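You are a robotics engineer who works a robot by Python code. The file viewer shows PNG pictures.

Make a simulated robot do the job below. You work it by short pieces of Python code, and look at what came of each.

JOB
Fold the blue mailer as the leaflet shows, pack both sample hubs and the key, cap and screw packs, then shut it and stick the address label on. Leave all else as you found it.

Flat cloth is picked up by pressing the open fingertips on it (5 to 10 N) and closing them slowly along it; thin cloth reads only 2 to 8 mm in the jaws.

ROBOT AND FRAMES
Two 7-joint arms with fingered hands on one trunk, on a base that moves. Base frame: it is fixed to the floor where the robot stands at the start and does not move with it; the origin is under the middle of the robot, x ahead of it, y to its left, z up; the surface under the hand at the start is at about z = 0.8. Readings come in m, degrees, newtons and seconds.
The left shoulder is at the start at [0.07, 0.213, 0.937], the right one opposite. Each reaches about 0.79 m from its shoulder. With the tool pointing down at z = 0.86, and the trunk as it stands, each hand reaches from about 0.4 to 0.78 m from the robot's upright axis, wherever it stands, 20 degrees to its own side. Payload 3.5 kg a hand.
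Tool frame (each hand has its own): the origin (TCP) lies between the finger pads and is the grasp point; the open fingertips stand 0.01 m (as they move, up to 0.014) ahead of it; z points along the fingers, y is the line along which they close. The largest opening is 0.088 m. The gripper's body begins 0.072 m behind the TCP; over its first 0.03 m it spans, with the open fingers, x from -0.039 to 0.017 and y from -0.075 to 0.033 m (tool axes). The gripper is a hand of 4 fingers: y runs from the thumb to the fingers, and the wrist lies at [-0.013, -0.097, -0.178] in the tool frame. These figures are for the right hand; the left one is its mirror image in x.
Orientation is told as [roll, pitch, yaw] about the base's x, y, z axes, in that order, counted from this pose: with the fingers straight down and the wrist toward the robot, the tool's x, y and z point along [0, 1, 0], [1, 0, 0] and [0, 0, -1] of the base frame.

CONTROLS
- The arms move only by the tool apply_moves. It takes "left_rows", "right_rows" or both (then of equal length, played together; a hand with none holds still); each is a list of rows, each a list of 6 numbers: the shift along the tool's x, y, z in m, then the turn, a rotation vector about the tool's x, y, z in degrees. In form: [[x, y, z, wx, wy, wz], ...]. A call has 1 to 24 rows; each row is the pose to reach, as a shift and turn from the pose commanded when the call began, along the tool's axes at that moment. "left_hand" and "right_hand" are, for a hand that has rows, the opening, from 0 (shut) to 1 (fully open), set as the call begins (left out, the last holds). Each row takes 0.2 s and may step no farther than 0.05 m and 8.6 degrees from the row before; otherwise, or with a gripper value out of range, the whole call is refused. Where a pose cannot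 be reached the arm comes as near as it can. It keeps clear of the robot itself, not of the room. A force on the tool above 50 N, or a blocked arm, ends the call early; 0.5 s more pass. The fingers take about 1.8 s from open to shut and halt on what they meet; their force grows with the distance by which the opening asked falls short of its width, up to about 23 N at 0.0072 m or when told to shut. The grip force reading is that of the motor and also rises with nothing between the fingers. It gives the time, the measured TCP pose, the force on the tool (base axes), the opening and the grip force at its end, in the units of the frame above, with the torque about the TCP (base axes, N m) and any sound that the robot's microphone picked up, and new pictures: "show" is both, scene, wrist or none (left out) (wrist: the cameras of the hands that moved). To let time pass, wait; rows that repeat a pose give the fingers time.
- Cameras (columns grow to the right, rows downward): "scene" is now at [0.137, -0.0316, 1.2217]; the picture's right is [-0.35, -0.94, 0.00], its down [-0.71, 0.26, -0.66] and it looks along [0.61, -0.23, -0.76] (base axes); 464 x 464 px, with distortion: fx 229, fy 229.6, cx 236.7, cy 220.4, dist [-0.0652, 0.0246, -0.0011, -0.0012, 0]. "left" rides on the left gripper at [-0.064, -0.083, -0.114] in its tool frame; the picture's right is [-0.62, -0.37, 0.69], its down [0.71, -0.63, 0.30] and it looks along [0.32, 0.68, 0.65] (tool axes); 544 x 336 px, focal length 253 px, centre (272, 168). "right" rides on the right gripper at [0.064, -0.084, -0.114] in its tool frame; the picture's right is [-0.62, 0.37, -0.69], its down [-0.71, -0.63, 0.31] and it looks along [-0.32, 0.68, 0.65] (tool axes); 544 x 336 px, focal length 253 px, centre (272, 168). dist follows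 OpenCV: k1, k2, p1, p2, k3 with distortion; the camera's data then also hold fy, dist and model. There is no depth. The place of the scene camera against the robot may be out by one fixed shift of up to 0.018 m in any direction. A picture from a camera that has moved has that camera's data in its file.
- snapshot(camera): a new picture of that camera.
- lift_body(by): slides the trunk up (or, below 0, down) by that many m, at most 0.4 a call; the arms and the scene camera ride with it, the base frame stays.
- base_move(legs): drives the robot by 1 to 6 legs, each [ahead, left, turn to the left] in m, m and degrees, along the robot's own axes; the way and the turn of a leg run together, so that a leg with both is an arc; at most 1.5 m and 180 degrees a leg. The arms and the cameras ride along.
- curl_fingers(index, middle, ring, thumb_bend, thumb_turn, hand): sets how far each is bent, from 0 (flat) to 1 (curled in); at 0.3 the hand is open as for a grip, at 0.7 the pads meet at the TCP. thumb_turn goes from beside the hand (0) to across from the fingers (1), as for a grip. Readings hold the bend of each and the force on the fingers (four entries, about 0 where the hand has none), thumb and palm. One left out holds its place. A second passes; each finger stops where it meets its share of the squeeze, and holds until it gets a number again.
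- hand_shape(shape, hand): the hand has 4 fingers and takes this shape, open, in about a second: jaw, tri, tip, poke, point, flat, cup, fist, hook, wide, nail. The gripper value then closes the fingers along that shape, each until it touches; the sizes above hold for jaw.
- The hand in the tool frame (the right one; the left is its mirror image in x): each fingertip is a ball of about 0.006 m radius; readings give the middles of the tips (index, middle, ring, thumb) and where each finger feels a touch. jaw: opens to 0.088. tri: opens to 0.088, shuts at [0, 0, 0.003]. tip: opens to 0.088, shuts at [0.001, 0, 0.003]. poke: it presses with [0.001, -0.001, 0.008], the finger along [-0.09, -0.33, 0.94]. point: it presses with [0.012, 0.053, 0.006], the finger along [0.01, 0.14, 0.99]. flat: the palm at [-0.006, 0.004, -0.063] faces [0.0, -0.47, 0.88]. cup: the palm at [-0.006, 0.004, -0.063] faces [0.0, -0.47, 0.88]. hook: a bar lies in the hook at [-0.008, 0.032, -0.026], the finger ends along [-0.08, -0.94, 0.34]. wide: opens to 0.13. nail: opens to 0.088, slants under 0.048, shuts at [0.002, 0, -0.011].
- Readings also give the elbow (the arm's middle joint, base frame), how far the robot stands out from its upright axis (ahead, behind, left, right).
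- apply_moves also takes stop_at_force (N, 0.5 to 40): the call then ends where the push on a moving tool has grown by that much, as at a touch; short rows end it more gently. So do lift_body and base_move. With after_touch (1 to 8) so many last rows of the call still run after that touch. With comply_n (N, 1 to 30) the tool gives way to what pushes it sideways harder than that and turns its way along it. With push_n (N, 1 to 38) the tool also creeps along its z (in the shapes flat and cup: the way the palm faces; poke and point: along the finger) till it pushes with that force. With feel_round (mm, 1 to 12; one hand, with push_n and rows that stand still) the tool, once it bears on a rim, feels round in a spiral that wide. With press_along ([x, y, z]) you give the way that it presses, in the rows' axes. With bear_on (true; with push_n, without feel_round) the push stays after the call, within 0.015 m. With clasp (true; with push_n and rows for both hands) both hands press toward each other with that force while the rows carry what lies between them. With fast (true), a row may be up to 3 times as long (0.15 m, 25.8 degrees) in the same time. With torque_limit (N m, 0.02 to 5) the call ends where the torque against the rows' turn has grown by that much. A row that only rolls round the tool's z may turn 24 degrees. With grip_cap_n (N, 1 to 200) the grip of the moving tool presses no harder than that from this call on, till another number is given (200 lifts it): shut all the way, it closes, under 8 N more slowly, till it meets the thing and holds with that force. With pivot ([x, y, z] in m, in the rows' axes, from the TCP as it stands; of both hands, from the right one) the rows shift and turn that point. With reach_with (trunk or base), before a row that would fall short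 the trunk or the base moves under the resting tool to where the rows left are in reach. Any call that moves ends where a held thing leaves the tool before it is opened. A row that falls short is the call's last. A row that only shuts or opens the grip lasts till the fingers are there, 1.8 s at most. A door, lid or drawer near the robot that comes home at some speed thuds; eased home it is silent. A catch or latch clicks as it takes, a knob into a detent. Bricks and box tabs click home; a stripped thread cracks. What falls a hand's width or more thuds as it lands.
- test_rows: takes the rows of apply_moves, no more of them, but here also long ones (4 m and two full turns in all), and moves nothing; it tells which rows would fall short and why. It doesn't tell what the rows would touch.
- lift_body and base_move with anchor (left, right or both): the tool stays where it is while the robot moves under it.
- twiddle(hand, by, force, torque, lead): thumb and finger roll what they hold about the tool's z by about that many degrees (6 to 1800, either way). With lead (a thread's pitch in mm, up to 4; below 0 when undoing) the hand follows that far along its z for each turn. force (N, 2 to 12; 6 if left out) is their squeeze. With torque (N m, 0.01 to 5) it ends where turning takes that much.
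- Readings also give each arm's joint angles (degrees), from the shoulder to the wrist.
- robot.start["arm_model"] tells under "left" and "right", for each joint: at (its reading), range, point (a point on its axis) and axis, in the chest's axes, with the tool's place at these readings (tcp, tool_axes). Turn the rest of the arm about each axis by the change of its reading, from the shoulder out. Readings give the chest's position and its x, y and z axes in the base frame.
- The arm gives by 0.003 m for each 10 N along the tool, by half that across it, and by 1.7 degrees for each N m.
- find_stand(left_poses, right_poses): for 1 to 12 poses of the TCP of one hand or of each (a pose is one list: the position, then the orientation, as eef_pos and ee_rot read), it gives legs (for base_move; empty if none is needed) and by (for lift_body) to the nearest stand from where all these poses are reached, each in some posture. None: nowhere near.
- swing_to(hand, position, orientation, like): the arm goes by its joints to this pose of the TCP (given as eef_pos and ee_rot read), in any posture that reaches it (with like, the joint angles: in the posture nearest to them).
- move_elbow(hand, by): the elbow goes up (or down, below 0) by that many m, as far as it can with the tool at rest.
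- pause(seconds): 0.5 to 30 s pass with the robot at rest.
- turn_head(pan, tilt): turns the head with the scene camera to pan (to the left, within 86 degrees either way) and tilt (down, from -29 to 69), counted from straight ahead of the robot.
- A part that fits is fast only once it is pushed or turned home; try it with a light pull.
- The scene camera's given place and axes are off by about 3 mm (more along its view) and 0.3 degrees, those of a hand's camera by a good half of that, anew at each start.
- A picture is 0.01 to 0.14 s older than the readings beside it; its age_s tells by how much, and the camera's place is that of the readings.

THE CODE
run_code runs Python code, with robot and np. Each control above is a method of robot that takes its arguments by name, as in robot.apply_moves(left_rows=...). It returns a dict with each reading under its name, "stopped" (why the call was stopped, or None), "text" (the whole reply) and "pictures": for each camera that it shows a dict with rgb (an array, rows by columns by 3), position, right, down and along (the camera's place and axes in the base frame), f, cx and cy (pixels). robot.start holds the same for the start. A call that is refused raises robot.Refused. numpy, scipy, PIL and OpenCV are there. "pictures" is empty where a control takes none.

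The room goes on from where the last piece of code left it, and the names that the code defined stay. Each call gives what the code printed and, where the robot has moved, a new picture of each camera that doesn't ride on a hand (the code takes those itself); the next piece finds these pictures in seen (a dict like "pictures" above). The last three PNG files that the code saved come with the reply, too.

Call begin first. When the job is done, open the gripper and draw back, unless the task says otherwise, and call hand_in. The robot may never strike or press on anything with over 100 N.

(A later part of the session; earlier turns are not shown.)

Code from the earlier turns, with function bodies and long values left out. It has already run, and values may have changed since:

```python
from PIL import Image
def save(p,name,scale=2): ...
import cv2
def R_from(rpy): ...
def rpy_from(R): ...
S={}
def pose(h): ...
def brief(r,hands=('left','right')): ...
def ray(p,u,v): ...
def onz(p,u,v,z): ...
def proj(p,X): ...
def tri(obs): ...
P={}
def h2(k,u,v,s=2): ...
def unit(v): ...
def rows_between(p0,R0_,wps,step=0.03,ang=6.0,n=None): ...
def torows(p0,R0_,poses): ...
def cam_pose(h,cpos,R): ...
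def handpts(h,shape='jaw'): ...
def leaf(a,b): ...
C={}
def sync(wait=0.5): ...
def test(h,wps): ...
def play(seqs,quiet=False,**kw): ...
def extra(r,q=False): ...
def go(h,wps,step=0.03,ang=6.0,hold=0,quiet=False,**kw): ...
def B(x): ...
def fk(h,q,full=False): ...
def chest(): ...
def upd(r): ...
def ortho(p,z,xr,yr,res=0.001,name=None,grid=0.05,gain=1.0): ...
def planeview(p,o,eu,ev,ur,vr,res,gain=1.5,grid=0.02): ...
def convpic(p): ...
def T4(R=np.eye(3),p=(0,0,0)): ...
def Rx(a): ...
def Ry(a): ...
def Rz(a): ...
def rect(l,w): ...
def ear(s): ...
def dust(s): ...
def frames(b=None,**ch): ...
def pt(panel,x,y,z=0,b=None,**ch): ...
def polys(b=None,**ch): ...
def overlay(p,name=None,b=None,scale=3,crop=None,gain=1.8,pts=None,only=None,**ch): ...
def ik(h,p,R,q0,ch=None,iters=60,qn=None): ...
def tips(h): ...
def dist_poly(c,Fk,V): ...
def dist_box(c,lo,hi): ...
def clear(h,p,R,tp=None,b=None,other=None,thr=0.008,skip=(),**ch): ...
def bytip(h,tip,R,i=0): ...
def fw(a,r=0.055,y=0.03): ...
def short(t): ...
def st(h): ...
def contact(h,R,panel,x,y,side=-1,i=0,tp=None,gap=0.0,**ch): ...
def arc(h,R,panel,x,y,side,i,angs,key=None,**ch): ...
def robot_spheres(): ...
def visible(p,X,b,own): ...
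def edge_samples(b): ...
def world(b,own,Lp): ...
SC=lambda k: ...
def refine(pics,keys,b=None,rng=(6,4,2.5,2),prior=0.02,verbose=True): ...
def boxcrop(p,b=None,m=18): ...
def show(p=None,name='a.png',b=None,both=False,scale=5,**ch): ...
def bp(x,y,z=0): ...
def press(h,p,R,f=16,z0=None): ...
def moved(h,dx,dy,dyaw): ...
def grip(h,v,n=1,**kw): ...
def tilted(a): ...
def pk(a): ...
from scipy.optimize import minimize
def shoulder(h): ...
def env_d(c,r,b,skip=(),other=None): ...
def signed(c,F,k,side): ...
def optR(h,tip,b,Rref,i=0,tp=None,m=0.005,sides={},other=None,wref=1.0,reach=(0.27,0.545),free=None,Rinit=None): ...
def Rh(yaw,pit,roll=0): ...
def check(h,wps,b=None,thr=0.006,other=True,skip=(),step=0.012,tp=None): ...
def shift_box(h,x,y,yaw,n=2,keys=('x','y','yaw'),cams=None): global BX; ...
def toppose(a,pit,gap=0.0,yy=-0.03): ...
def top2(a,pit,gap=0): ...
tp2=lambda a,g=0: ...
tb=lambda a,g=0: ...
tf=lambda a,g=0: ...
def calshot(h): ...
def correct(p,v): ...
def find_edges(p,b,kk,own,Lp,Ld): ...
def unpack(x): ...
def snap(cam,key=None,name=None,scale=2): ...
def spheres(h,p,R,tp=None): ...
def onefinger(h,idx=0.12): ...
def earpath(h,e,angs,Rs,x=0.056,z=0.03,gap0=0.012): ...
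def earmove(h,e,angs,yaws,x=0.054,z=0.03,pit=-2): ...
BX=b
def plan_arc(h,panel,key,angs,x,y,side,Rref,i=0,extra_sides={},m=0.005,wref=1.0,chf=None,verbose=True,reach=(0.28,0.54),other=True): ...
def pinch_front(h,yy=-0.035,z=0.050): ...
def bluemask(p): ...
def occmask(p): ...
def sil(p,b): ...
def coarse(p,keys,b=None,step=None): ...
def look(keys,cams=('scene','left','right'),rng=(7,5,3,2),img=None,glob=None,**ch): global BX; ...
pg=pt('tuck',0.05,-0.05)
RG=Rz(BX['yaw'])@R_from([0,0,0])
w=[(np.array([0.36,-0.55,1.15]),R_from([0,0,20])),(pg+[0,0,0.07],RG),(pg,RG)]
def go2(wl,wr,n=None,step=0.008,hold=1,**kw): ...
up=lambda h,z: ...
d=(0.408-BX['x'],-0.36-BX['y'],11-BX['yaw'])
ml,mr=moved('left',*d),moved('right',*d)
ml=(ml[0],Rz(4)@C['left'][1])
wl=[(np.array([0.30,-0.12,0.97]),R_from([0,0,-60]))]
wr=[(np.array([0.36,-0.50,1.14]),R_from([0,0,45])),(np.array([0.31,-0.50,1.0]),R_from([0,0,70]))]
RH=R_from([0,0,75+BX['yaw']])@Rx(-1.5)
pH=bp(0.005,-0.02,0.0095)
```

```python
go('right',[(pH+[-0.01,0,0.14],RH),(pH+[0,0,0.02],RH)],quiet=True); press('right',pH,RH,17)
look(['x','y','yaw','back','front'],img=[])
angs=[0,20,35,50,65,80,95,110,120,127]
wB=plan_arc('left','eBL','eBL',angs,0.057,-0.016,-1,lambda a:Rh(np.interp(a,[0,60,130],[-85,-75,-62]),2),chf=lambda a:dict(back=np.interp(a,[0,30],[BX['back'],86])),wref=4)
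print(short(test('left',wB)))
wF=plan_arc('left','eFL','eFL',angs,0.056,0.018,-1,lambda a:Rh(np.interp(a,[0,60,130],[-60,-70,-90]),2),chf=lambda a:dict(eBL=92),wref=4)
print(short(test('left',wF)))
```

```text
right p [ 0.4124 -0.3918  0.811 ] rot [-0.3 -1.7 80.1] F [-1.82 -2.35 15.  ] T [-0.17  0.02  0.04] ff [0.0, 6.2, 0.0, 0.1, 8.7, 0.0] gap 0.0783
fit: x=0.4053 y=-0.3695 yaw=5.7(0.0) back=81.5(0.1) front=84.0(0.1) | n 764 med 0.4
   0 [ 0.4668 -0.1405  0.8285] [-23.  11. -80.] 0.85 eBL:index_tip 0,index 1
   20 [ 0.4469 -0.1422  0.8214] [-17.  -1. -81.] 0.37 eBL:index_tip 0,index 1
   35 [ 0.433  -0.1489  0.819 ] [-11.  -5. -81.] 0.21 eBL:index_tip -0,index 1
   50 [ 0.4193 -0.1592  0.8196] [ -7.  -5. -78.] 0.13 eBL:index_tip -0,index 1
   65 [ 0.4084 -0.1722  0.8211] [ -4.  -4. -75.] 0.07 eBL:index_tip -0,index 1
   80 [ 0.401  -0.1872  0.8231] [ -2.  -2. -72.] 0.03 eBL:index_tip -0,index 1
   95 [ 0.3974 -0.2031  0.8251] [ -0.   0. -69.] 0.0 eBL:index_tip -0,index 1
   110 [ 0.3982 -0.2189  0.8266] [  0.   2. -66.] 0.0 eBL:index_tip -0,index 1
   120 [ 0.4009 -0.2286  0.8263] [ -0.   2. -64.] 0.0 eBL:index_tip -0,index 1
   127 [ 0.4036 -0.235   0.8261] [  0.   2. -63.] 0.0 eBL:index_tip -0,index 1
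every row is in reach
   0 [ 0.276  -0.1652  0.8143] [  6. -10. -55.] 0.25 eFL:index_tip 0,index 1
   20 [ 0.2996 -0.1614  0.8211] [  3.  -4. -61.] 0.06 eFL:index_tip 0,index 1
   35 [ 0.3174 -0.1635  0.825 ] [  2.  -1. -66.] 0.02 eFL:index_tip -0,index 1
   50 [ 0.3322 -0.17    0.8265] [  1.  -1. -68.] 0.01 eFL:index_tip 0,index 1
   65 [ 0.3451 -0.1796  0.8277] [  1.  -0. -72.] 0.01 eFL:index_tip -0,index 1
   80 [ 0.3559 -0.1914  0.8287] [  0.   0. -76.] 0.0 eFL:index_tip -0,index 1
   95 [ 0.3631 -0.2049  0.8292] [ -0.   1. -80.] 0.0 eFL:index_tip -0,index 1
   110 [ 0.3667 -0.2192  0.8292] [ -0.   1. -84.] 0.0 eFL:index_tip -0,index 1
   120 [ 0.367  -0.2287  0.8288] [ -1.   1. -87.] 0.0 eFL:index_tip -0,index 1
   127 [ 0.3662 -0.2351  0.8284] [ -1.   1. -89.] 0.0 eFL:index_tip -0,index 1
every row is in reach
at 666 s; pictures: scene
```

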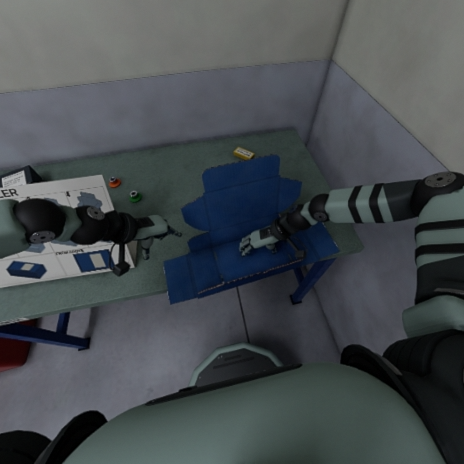

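```python
n0=-frames()['eBL'][:3,2]; p0,R=wB[0]
pre=[(np.array([0.42,-0.09,0.90]),Rh(-75,4)),(p0+n0*0.012+[0,0.035,0.01],R),(p0+n0*0.012,R)]
if check('left',pre):
    go('left',pre,step=0.015,hold=1); print(tips('left')[0],S['left_elbow'])
    r=go('left',wB[:4],step=0.005,ang=3,stop_at_force=4); st('left')
    if not r['stopped']: r=go('left',wB[4:],step=0.005,ang=3,stop_at_force=4); st('left')
    if not r['stopped']:
        r=upd(robot.pause(seconds=0.5)); go('left',wB[::-1][1:6],step=0.008,hold=1,quiet=True)
        look(['x','y','yaw','back','eBL'],eBL=91,back=86,img=['scene','right'])
```

```text
near [ 0.471 -0.103  0.845] leaflet:wrist 4
   near [ 0.479 -0.104  0.837] leaflet:wrist -12
   near [ 0.479 -0.113  0.834] leaflet:wrist -7
   near [ 0.479 -0.122  0.832] leaflet:wrist -1
   every row is in reach
t=672.6 stop=None
 left p=[ 0.4792 -0.1405  0.8257] rot=[-22.9  11.1 -80. ] F=[-0.11  0.59  1.3 ] gap=0.0795 gf=0.1 err=[ 0.5 -1.1 -1. ] 0.5
[-0.0005  0.0472  0.0031] [0.33 0.01 1.18]
t=676.8 stop=None
 left p=[ 0.4198 -0.1604  0.82  ] rot=[ -7.2  -5.3 -78.1] F=[ 0.57  0.2  -0.4 ] gap=0.079 gf=0.0 err=[ 0.5 -1.2  0.4] 0.4
left p [ 0.4198 -0.1604  0.82  ] rot [ -7.2  -5.3 -78.1] F [ 0.57  0.2  -0.4 ] T [-0.02  0.02  0.04] ff [0.8, 0.0, 0.1, 0.0, 0.1, 0.1] gap 0.079
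t=681.7 stop=None
 left p=[ 0.4034 -0.2361  0.8259] rot=[  0.1   1.9 -62.7] F=[-0.22  0.67 -0.1 ] gap=0.0747 gf=0.0 err=[-0.2 -1.1 -0.2] 0.2
left p [ 0.4034 -0.2361  0.8259] rot [  0.1   1.9 -62.7] F [-0.22  0.67 -0.1 ] T [-0.01 -0.01 -0.02] ff [1.1, 0.0, 0.0, 0.1, 0.0, 0.0] gap 0.0747
fit: x=0.4055 y=-0.3693 yaw=5.3(0.0) back=90.2(0.1) eBL=82.6(0.4) | n 586 med 0.29
at 688 s; pictures: scene, a.png, b.png
```

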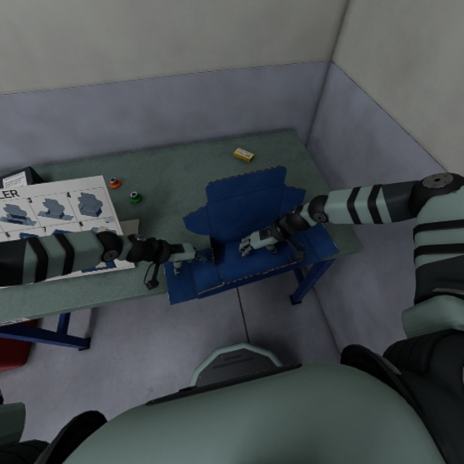

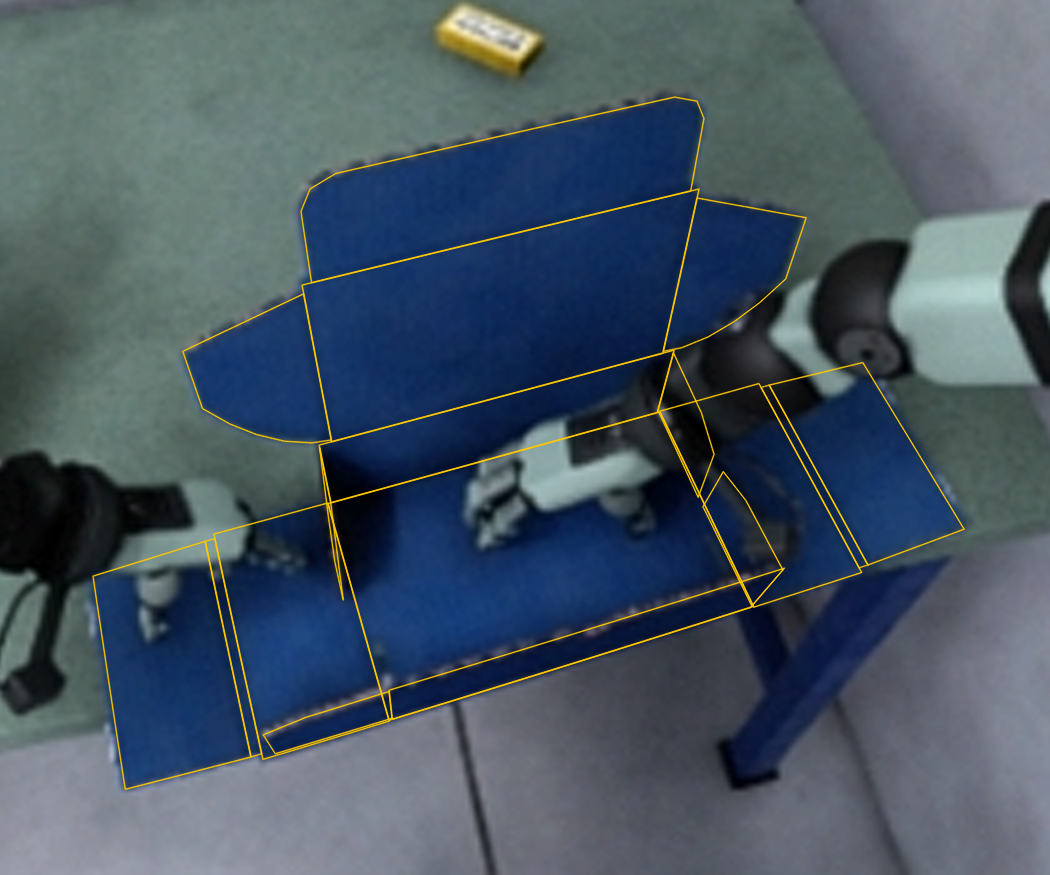

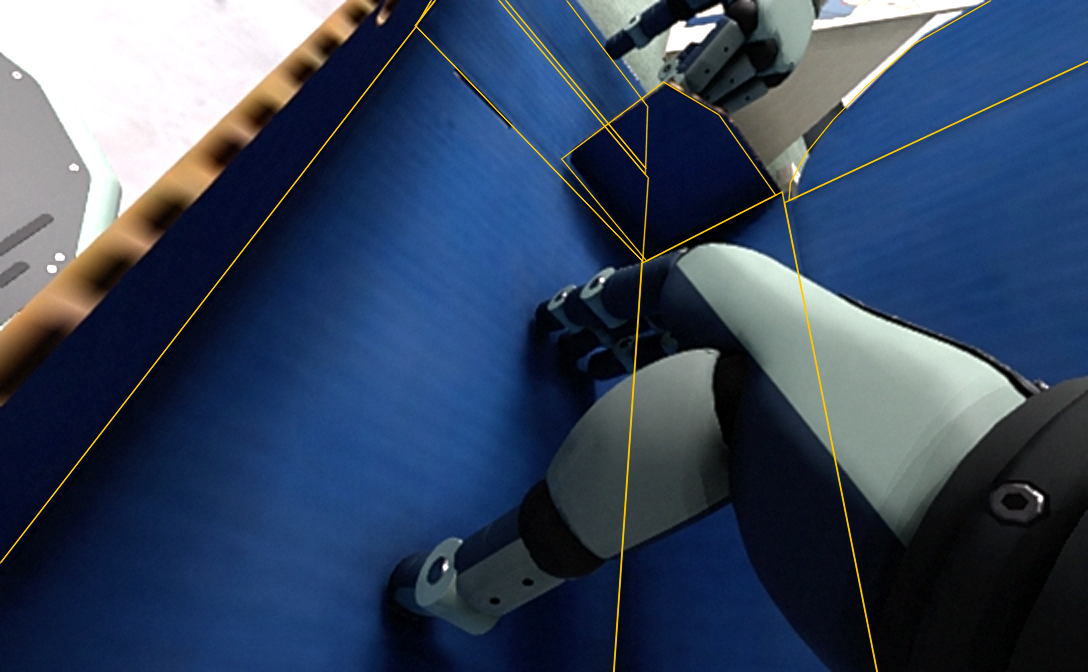

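```python
import re
def check(h,wps,b=None,thr=0.006,other=True,skip=(),step=0.012,tp=None,allow=()):
    o='left' if h=='right' else 'right'; last=None; n=0; bad=False
    for j,(p,R) in enumerate(rows_between(*C[h],wps,step,4)):
        c=clear(h,p,R,tp=tp,b=b,thr=thr,other=C[o] if other else None,skip=skip)
        for part in c.split(' | ') if c else []:
            if part.split(':')[0] not in allow and min(int(v) for v in re.findall(r' (-?\d+)',part))<1 and j>0: bad=True
        if c and c!=last and n<8: print('   near',np.round(p,3),c); n+=1
        last=c
    t=short(test(h,wps)); print('  ',t,'COLLISION' if bad else ''); return 'every row' in t and not bad
w=plan_arc('left','eBL','eBL',[80,95,110,122,130,137],0.055,-0.018,-1,lambda a:Rh(np.interp(a,[0,60,130],[-85,-75,-62]),2),wref=4,verbose=False)
r=go('left',w,step=0.005,ang=3,stop_at_force=4); r=upd(robot.pause(seconds=0.5))
go('left',w[::-1][1:]+[wB[4]],step=0.008,hold=1,quiet=True)
look(['x','y','yaw','back','eBL'],eBL=91,img=['scene','right'])
ortho(P['last_scene'],0.802,(0.35,0.75),(-0.15,0.55),0.0007,'c.png',0.05,1.3)
a=ortho(P['s9'],0.802,(0.35,0.75),(-0.15,0.55),0.0007,None,0.05,1.3); b_=np.array(Image.open('c.png'))
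Image.fromarray(np.vstack([a,b_])).save('c.png')
```

```text
t=694.2 stop=None
 left p=[ 0.4076 -0.2425  0.8238] rot=[ -0.3   2.1 -62.4] F=[-0.01  1.22  0.  ] gap=0.0822 gf=0.2 err=[-1.5 -2.4 -0.2] 0.5
fit: x=0.4063 y=-0.3699 yaw=5.3(0.0) back=87.2(0.1) eBL=100.6(0.4) | n 570 med 0.3
at 699 s; pictures: scene, a.png, b.png, c.png
```

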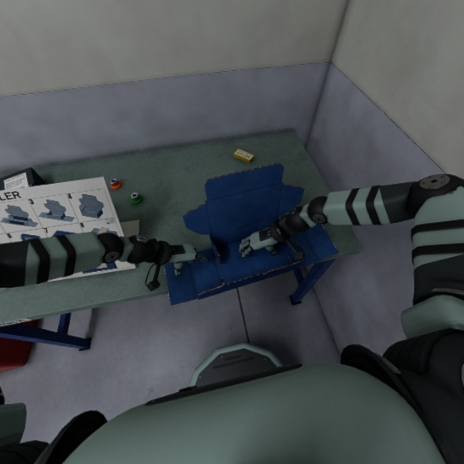

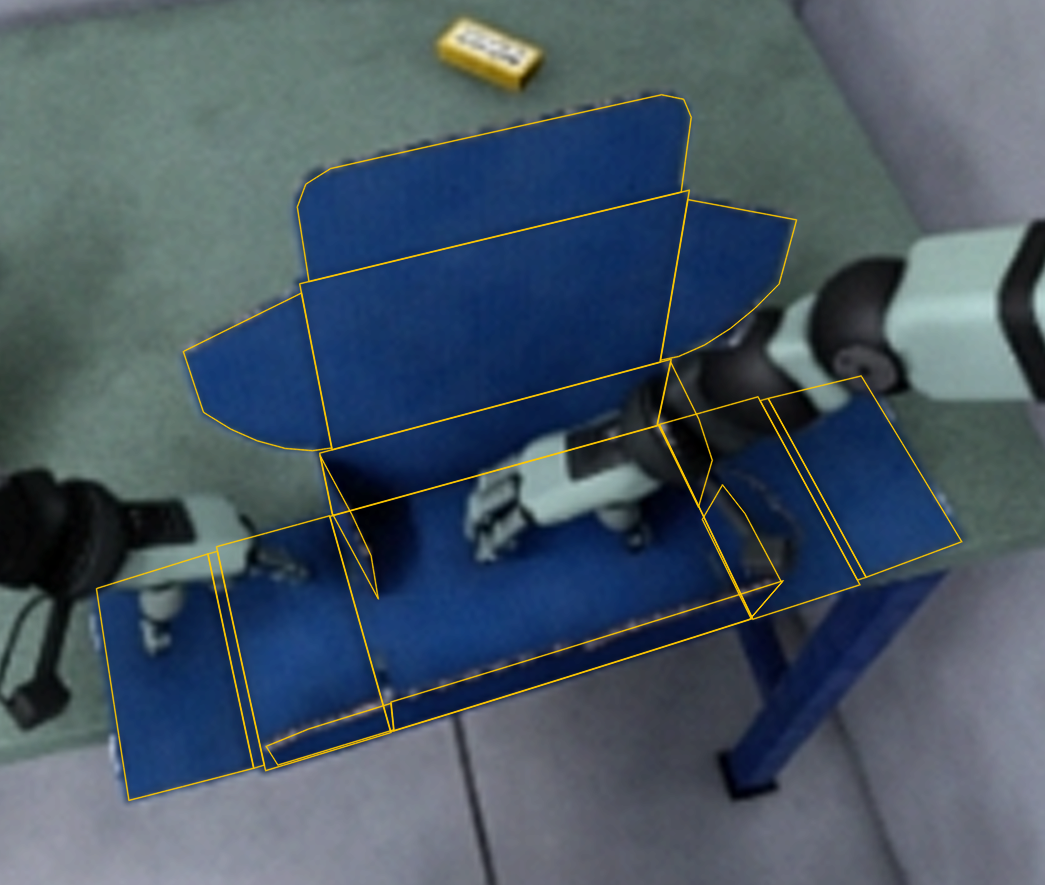

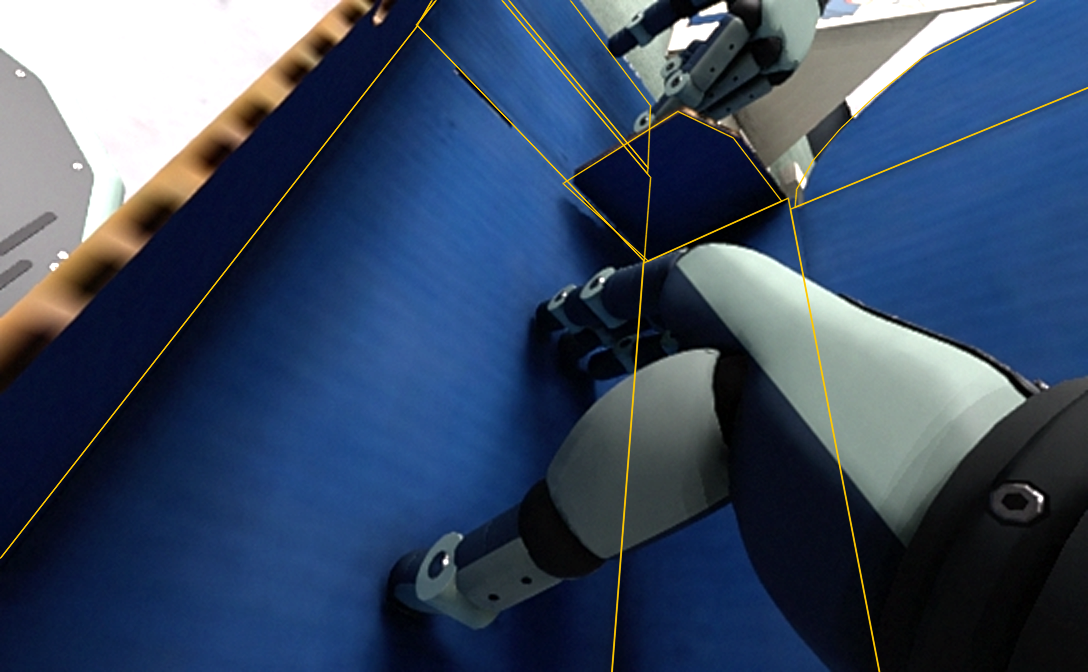

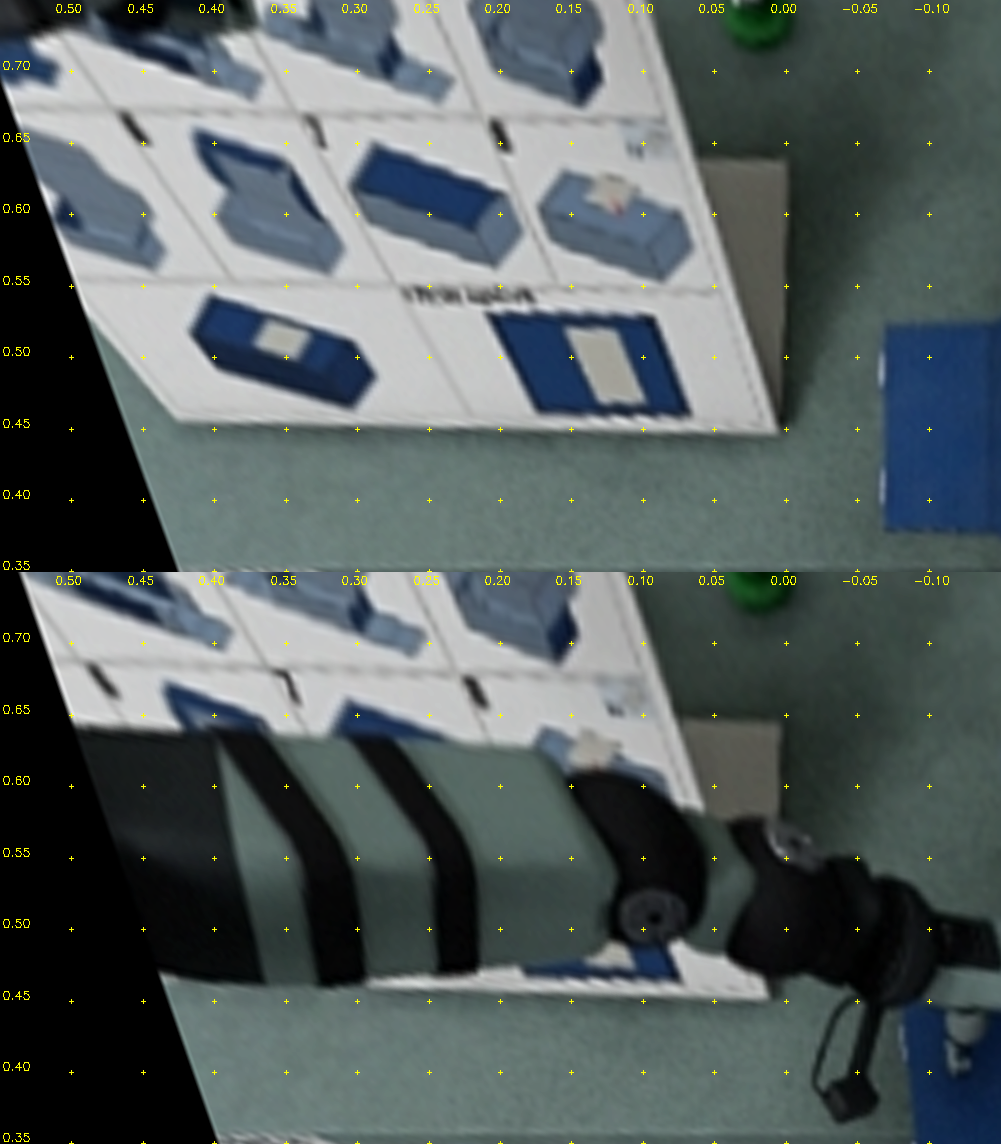

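```python
LEAF=T4(np.array([unit([0.16,0,0.255]),[0,1,0],np.cross(unit([0.16,0,0.255]),[0,1,0])]).T,(0.452,0.222,0.80))
angs=[0,20,35,50,65,80,95,110,120,129]
wF=plan_arc('left','eFL','eFL',angs,0.056,0.018,-1,lambda a:Rh(np.interp(a,[0,60,130],[-60,-70,-90]),2),wref=4,verbose=False)
n0=-frames()['eFL'][:3,2]; p0,R=wF[0]
pre=[(C['left'][0]+[-0.01,0.045,0.01],C['left'][1]),(p0+n0*0.012+[0.03,0.045,0.02],R),(p0+n0*0.012+[0,0.04,0.01],R),(p0+n0*0.012,R)]
if check('left',pre):
    go('left',pre,step=0.015,hold=1,quiet=True)
    r=go('left',wF[:4],step=0.005,ang=3,stop_at_force=4); st('left')
    if not r['stopped']: r=go('left',wF[4:],step=0.005,ang=3,stop_at_force=4); st('left')
    if not r['stopped']:
        r=upd(robot.pause(seconds=0.5)); go('left',wF[::-1][1:6],step=0.008,hold=1,quiet=True)
        look(['x','y','yaw','back','front','eFL','eBL'],eFL=91,img=['scene','left'])
```

```text
every row is in reach 
t=709.9 stop=None
 left p=[ 0.331  -0.1686  0.8254] rot=[  0.3   0.8 -68.3] F=[0.06 0.82 0.5 ] gap=0.0749 gf=0.1 err=[-1.6 -1.3 -0.9] 0.2
left p [ 0.331  -0.1686  0.8254] rot [  0.3   0.8 -68.3] F [0.06 0.82 0.5 ] T [-0.    0.01  0.01] ff [1.1, 0.0, 0.0, 0.1, 0.0, 0.0] gap 0.0749
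t=714.5 stop=None
 left p=[ 0.3657 -0.2353  0.8272] rot=[ -0.2   1.6 -89.9] F=[-0.29  1.07  0.2 ] gap=0.0751 gf=0.1 err=[-1.1 -1.5 -0.5] 0.2
left p [ 0.3657 -0.2353  0.8272] rot [ -0.2   1.6 -89.9] F [-0.29  1.07  0.2 ] T [-0.    0.02 -0.05] ff [1.0, 0.0, 0.0, 0.1, 0.1, 0.1] gap 0.0751
fit: x=0.4043 y=-0.3696 yaw=5.5(0.0) back=86.9(0.1) front=86.4(0.1) eFL=84.2(0.5) eBL=100.7(0.4) | n 651 med 0.46
at 720 s; pictures: scene, a.png, b.png
```

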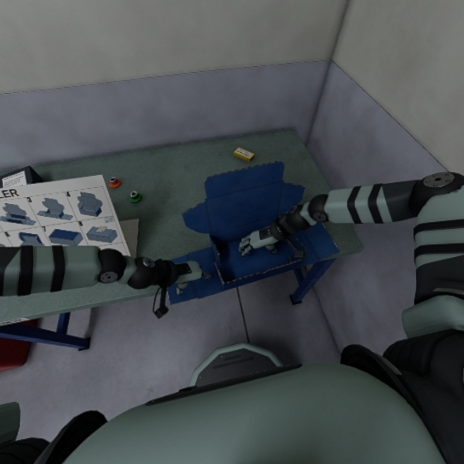

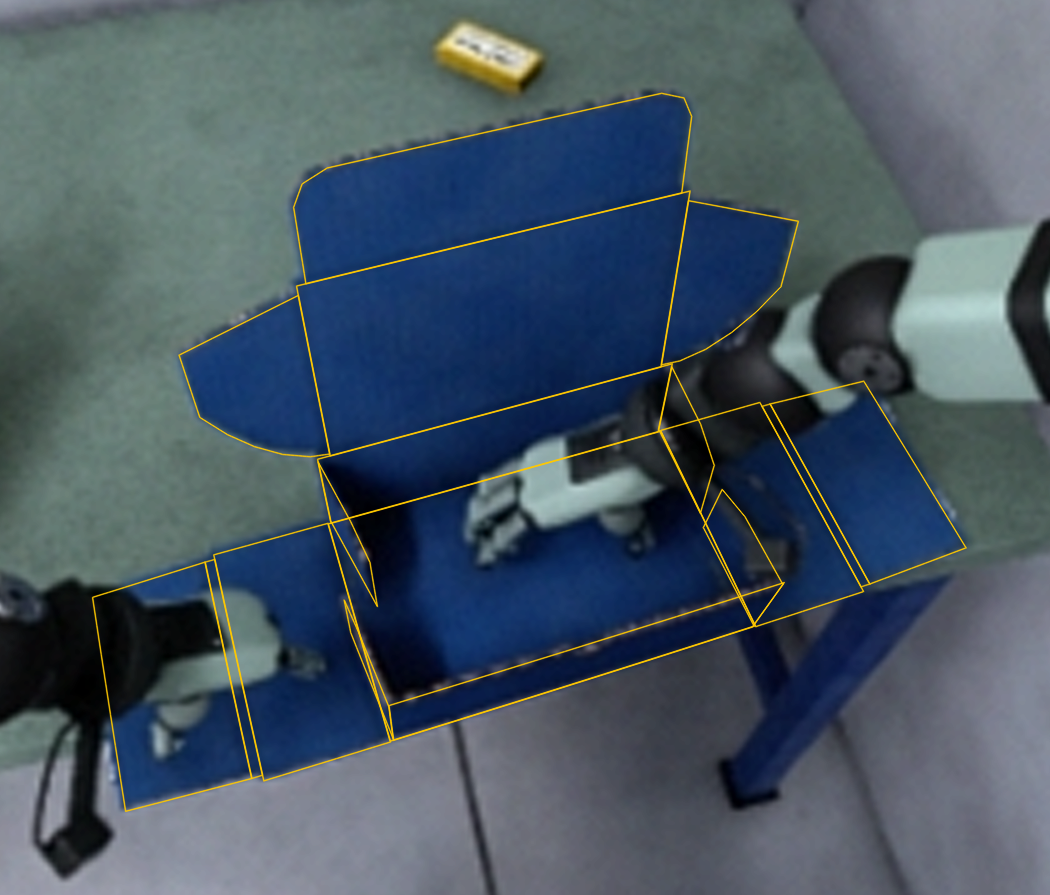

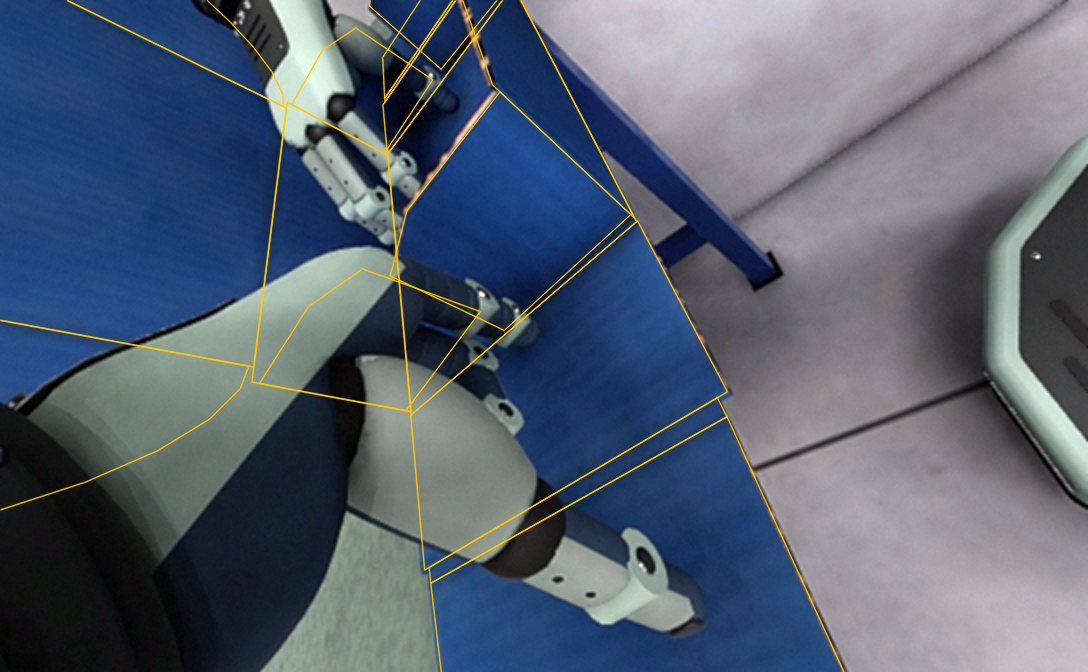

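```python
w=plan_arc('left','eFL','eFL',[80,92,104],0.056,0.02,-1,Rh(-78,2),wref=4,verbose=False)
go('left',w,step=0.005,hold=2,quiet=True); go('left',[w[1],w[0],wF[4]],step=0.008,hold=1,quiet=True)
look(['eFL','front'],eFL=92,img=[])
w=plan_arc('left','eBL','eBL',[112,100,86],0.052,-0.052,+1,Rh(-72,12),wref=4)
pre=[(C['left'][0]+[0,0.01,0.085],C['left'][1]),(w[0][0]+[0,0,0.04],w[0][1]),w[0]]
check('left',pre)
```

```text
fit: eFL=83.9(0.4) front=86.4(0.0) | n 650 med 0.5
   112 [ 0.4142 -0.2305  0.8721] [ -1.  17. -72.] 0.03 eBL:index_tip -0,index 0
   100 [ 0.4088 -0.2205  0.8708] [  0.  15. -72.] 0.01 eBL:index_tip -0,index 0
   86 [ 0.4052 -0.2077  0.8692] [  0.  13. -72.] 0.0 eBL:index_tip -0,index 0
   every row is in reach
at 731 s; pictures: scene
```

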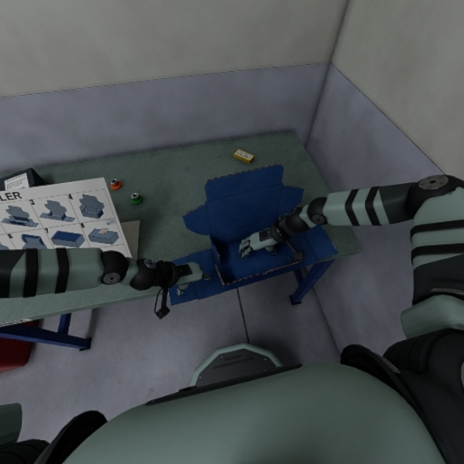

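```python
wq=plan_arc('left','eFL','eFL',[80,95,110,122,129,135],0.056,0.018,-1,lambda a:Rh(np.interp(a,[0,60,130],[-60,-70,-90]),2),wref=4,verbose=False)
go('left',wq,step=0.005,ang=3,hold=4,quiet=True); 
look(['eFL','front'],eFL=128,img=[])
go('left',wq[::-1][1:]+[wF[4]],step=0.008,hold=1,quiet=True)
look(['eFL','front'],eFL=92,img=[])
pre=[(C['left'][0]+[0,0.01,0.085],C['left'][1]),(w[0][0]+[0,0,0.04],w[0][1]),w[0]]
w2=plan_arc('left','eBL','eBL',[100,85,72],0.052,-0.052,+1,Rh(-72,12),wref=4,verbose=False)
if check('left',pre):
    go('left',pre,step=0.015,quiet=True); go('left',w2,step=0.005,hold=2,quiet=True); go('left',[w2[1],w2[0],w[0],pre[1]],step=0.008,hold=1,quiet=True)
    look(['x','y','yaw','back','front','eFL','eBL'],eBL=94,img=['scene','right'])
```

```text
fit: eFL=136.3(0.2) front=86.1(0.0) | n 639 med 0.5
fit: eFL=105.0(0.6) front=86.1(0.0) | n 639 med 0.5
   every row is in reach 
fit: x=0.4053 y=-0.3677 yaw=5.4(0.0) back=86.9(0.1) front=85.7(0.1) eFL=105.9(0.3) eBL=86.1(0.2) | n 692 med 0.44
at 758 s; pictures: scene, a.png, b.png
```

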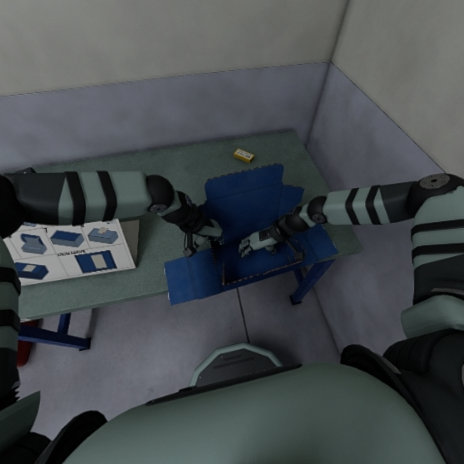

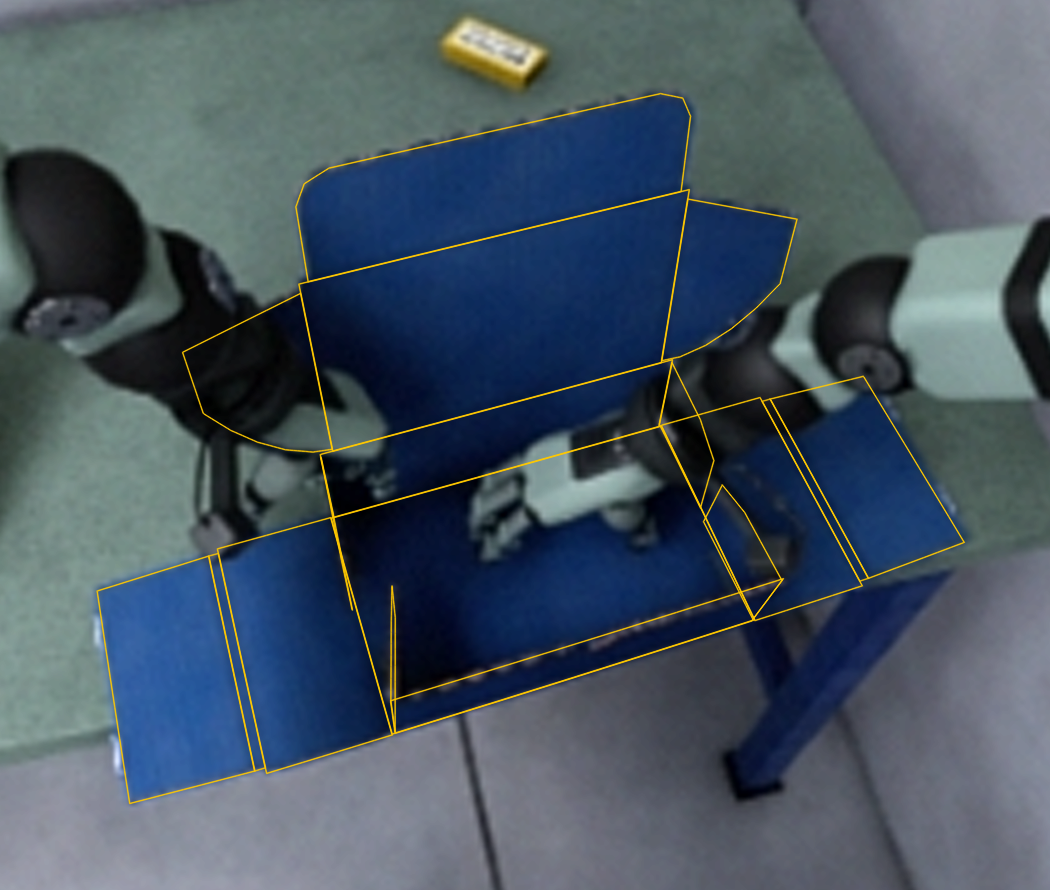

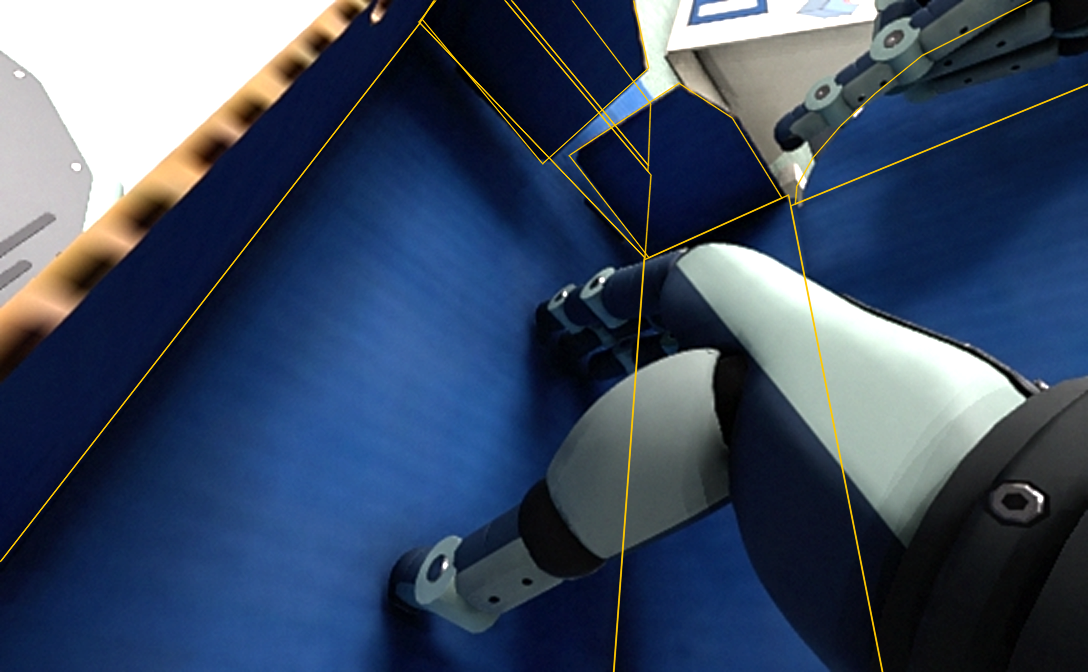

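```python
w2=plan_arc('left','eFL','eFL',[118,104,90,78],0.052,0.052,+1,Rh(-78,12),wref=4)
pre=[(w2[0][0]+[0,0,0.045],w2[0][1]),w2[0]]
if check('left',pre):
    go('left',pre,step=0.015,quiet=True); go('left',w2[1:],step=0.005,hold=2,quiet=True); go('left',[w2[2],w2[1],pre[0]],step=0.008,hold=1,quiet=True)
    look(['x','y','yaw','back','front','eFL','eBL'],eFL=93,img=['scene','right'])
```

```text
118 [ 0.3476 -0.2378  0.8725] [  3.  16. -77.] 0.03 eFL:index_tip 0,index 0
   104 [ 0.3528 -0.2262  0.8737] [  2.  17. -77.] 0.03 eFL:index_tip -0,index 0
   90 [ 0.355  -0.2138  0.8746] [  1.  17. -77.] 0.04 eFL:index_tip 0,index 0
   78 [ 0.3545 -0.203   0.8751] [ -1.  18. -77.] 0.05 eFL:index_tip 0,index 0
   every row is in reach 
fit: x=0.4053 y=-0.3682 yaw=5.5(0.0) back=86.8(0.1) front=85.4(0.1) eFL=91.2(0.3) eBL=85.8(0.2) | n 691 med 0.39
at 770 s; pictures: scene, a.png, b.png
```

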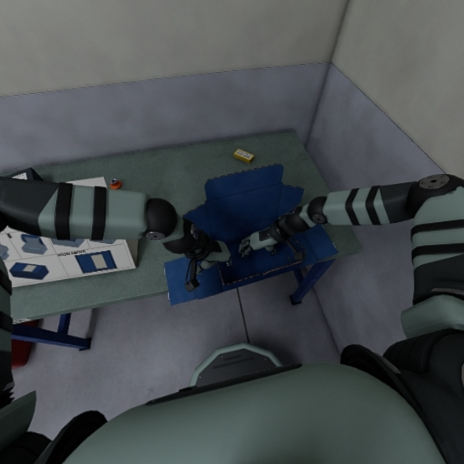

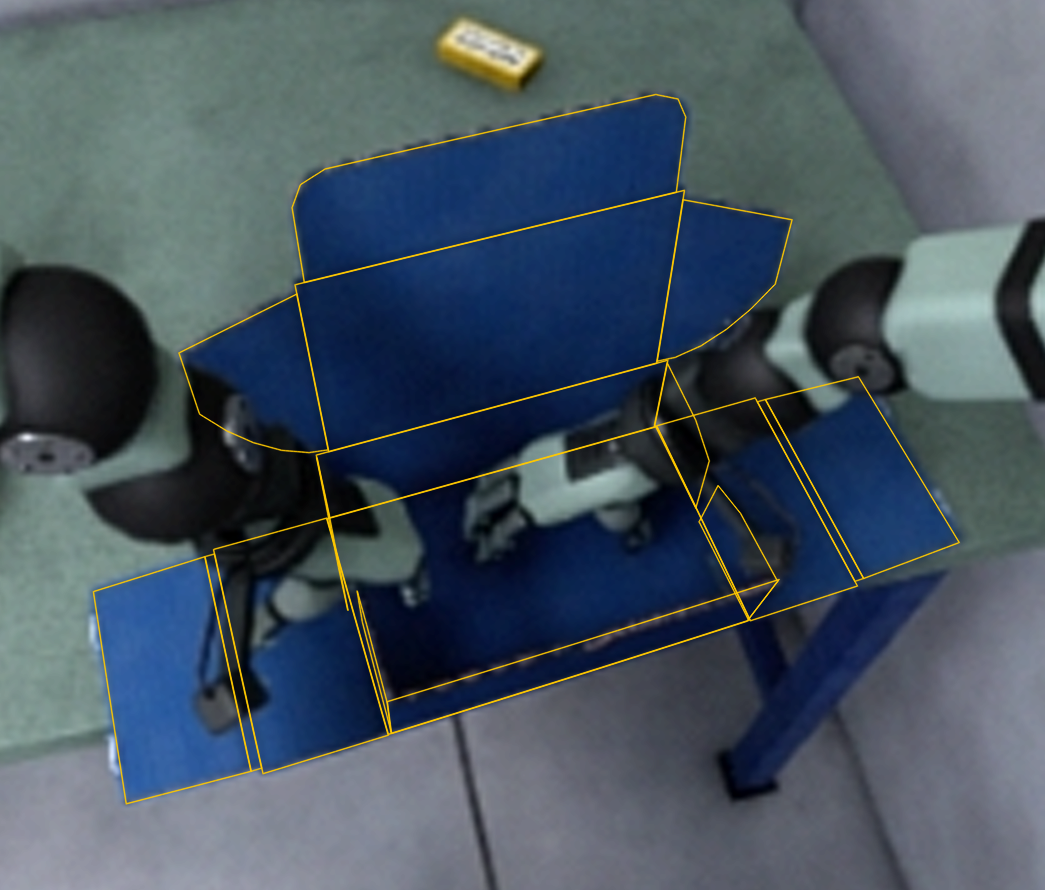

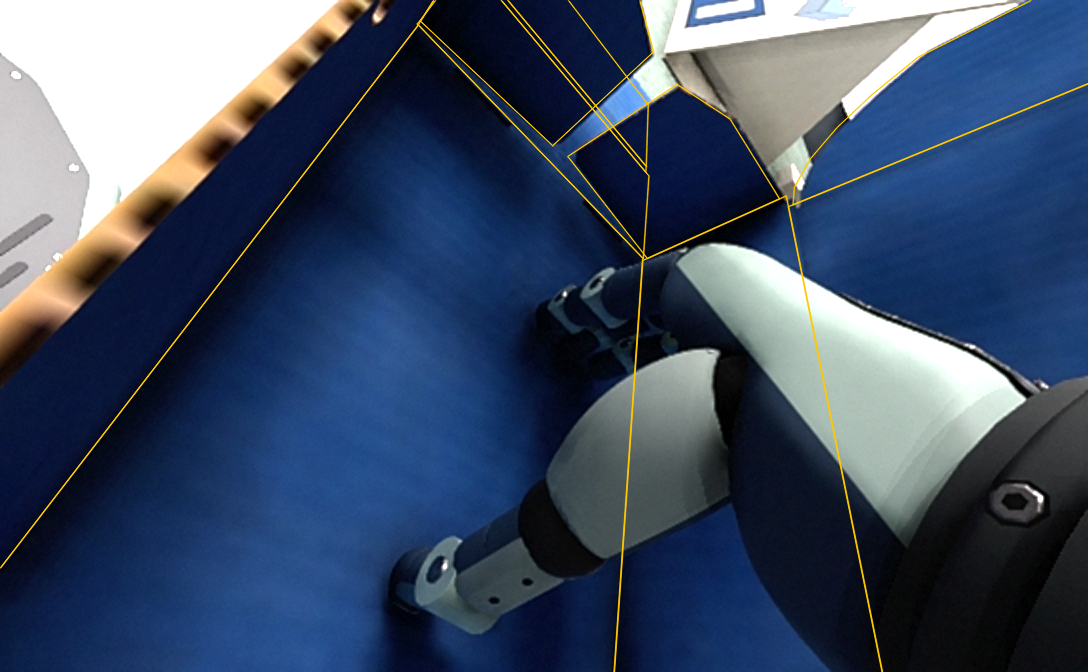

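```python
w=[(np.array([0.29,-0.10,0.93]),Rh(-75,-10))]
if check('left',w): go('left',w,quiet=True)
r=upd(robot.hand_shape(shape='jaw',hand='left'))
go('right',up('right',0.012),step=0.004,quiet=True)
RH=R_from([0,0,82+BX['yaw']])@Rx(-1.5); pH=bp(0.002,-0.043,0.0095)
print(clear('right',pH,RH,back=92,thr=0.015,oL=90,sL=45,iL=45))
go('right',(pH+[0,0,0.012],RH),step=0.01,quiet=True); press('right',pH,RH,20)
look(['x','y','yaw','back','front'],img=[])
def sidepose(h,a,t,r,xo,yaw,pit,gap=0.0,i=1):
    s='L' if h=='left' else 'R'; sg=1 if s=='L' else -1
    ch={'o'+s:a,'s'+s:t/2,'i'+s:t/2}; R=Rh(BX['yaw']-sg*yaw,pit)
    return contact(h,R,'i'+s,r,-sg*xo,-1,i,gap=gap,**ch),R,ch
spec=[(0,0,0.058,-0.058,75,-62,0.012),(0,0,0.058,-0.058,75,-62,0),(10,8,0.056,-0.058,75,-60,0),(22,12,0.055,-0.056,76,-56,0),(35,12,0.055,-0.052,78,-52,0),(50,12,0.055,-0.04,82,-48,0),(65,12,0.055,-0.015,86,-48,0),(80,12,0.055,0.0,90,-50,0),(90,14,0.055,0.005,90,-52,0)]
W=[sidepose('left',*s) for s in spec]
for s,(p,R,ch) in zip(spec,W): print(s[:2],p,clear('left',p,R,other=pose('right'),thr=0.01,**ch))
p0,R,_=W[0]; pre=[(p0+[-0.03,0.05,0.15],Rh(-70,-35)),(p0+[-0.02,0.055,0.03],R),(p0+[-0.015,0.05,0],R),(p0,R)]
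check('left',pre); print(short(test('left',pre+[q[:2] for q in W])))
```

```text
every row is in reach 
eFR:thumb 15 | base:middle_tip -0,thumb_tip 0,index_tip 3 | table:middle_tip 2,thumb_tip 2,index_tip 4
right p [ 0.4115 -0.41    0.8107] rot [-0.3 -1.9 87.4] F [-2.7  -5.97 21.3 ] T [ 0.2  -0.09 -0.04] ff [0.1, 12.8, 0.0, 0.0, 8.0, 0.1] gap 0.0799
fit: x=0.4056 y=-0.3670 yaw=5.3(0.0) back=86.9(0.1) front=85.9(0.1) | n 914 med 0.46
(0, 0) [ 0.3056 -0.0882  0.7296] 
(0, 0) [ 0.3056 -0.0882  0.7416] iL:middle -0,ring 4,index 5
(10, 8) [ 0.3053 -0.0894  0.7818] iL:middle -0,ring 3,index 4
(22, 12) [ 0.3079 -0.0982  0.8191] iL:middle -0,index_tip -0,index 0
(35, 12) [ 0.3135 -0.1106  0.8487] iL:index_tip -0,middle_tip 1,index 1
(50, 12) [ 0.3293 -0.1319  0.8775] iL:index_tip -0,middle_tip -0,middle 2
(65, 12) [ 0.3595 -0.1599  0.8959] iL:middle_tip -0,index_tip 1,middle 3
(80, 12) [ 0.3802 -0.1938  0.9042] iL:middle_tip -0,index_tip 2,ring_tip 3
(90, 14) [ 0.3877 -0.2209  0.904 ] iL:middle_tip 0,index_tip 2,ring_tip 4
   every row is in reach 
every row is in reach
at 787 s; pictures: scene
```

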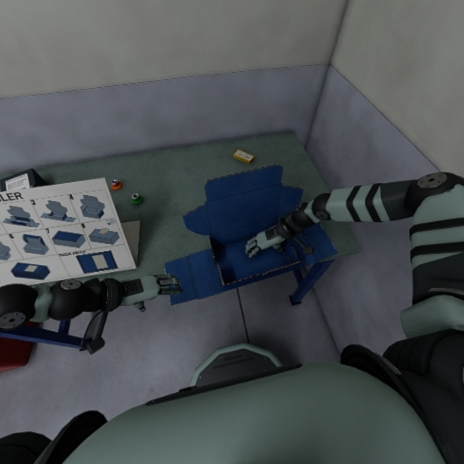

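```python
go('left',pre,step=0.02,hold=1); print(S['left_elbow'])
r=go('left',[q[:2] for q in W[1:4]],step=0.006,ang=3,stop_at_force=6); st('left')
if not r['stopped']: r=go('left',[q[:2] for q in W[4:6]],step=0.006,ang=3,stop_at_force=6); st('left')
look(['x','y','yaw','oL','sL','iL'],oL=48,sL=7,iL=7,rng=(9,7,5,3,2))
```

```text
t=793.8 stop=None
 left p=[ 0.3048 -0.089   0.7284] rot=[  0.3 -62.3 -70.1] F=[ 0.46 -0.32  0.1 ] gap=0.0872 gf=0.1 err=[-0.8 -0.8 -1.2] 0.4
[0.11 0.07 0.95]
t=799.0 stop=None
 left p=[ 0.309  -0.1013  0.8182] rot=[ -0.  -56.1 -70.9] F=[-0.86  0.25 -1.  ] gap=0.0876 gf=0.1 err=[ 1.1 -3.1 -0.9] 0.2
left p [ 0.309  -0.1013  0.8182] rot [ -0.  -56.1 -70.9] F [-0.86  0.25 -1.  ] T [-0.02  0.03  0.  ] ff [0.0, 0.8, 0.0, 0.0, 0.0, 0.1] gap 0.0876
t=802.8 stop=None
 left p=[ 0.3296 -0.1335  0.8772] rot=[  0.1 -48.2 -77.1] F=[-0.34  0.75 -0.5 ] gap=0.0854 gf=0.0 err=[ 0.3 -1.6 -0.3] 0.4
left p [ 0.3296 -0.1335  0.8772] rot [  0.1 -48.2 -77.1] F [-0.34  0.75 -0.5 ] T [-0.    0.01 -0.03] ff [1.0, 0.1, 0.1, 0.1, 0.1, 0.0] gap 0.0854
fit: x=0.4053 y=-0.3671 yaw=5.2(0.0) oL=49.9(0.4) sL=-18.4(5.5) iL=37.0(5.4) | n 1075 med 0.49
at 804 s; pictures: scene, a.png, b.png, c.png
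```

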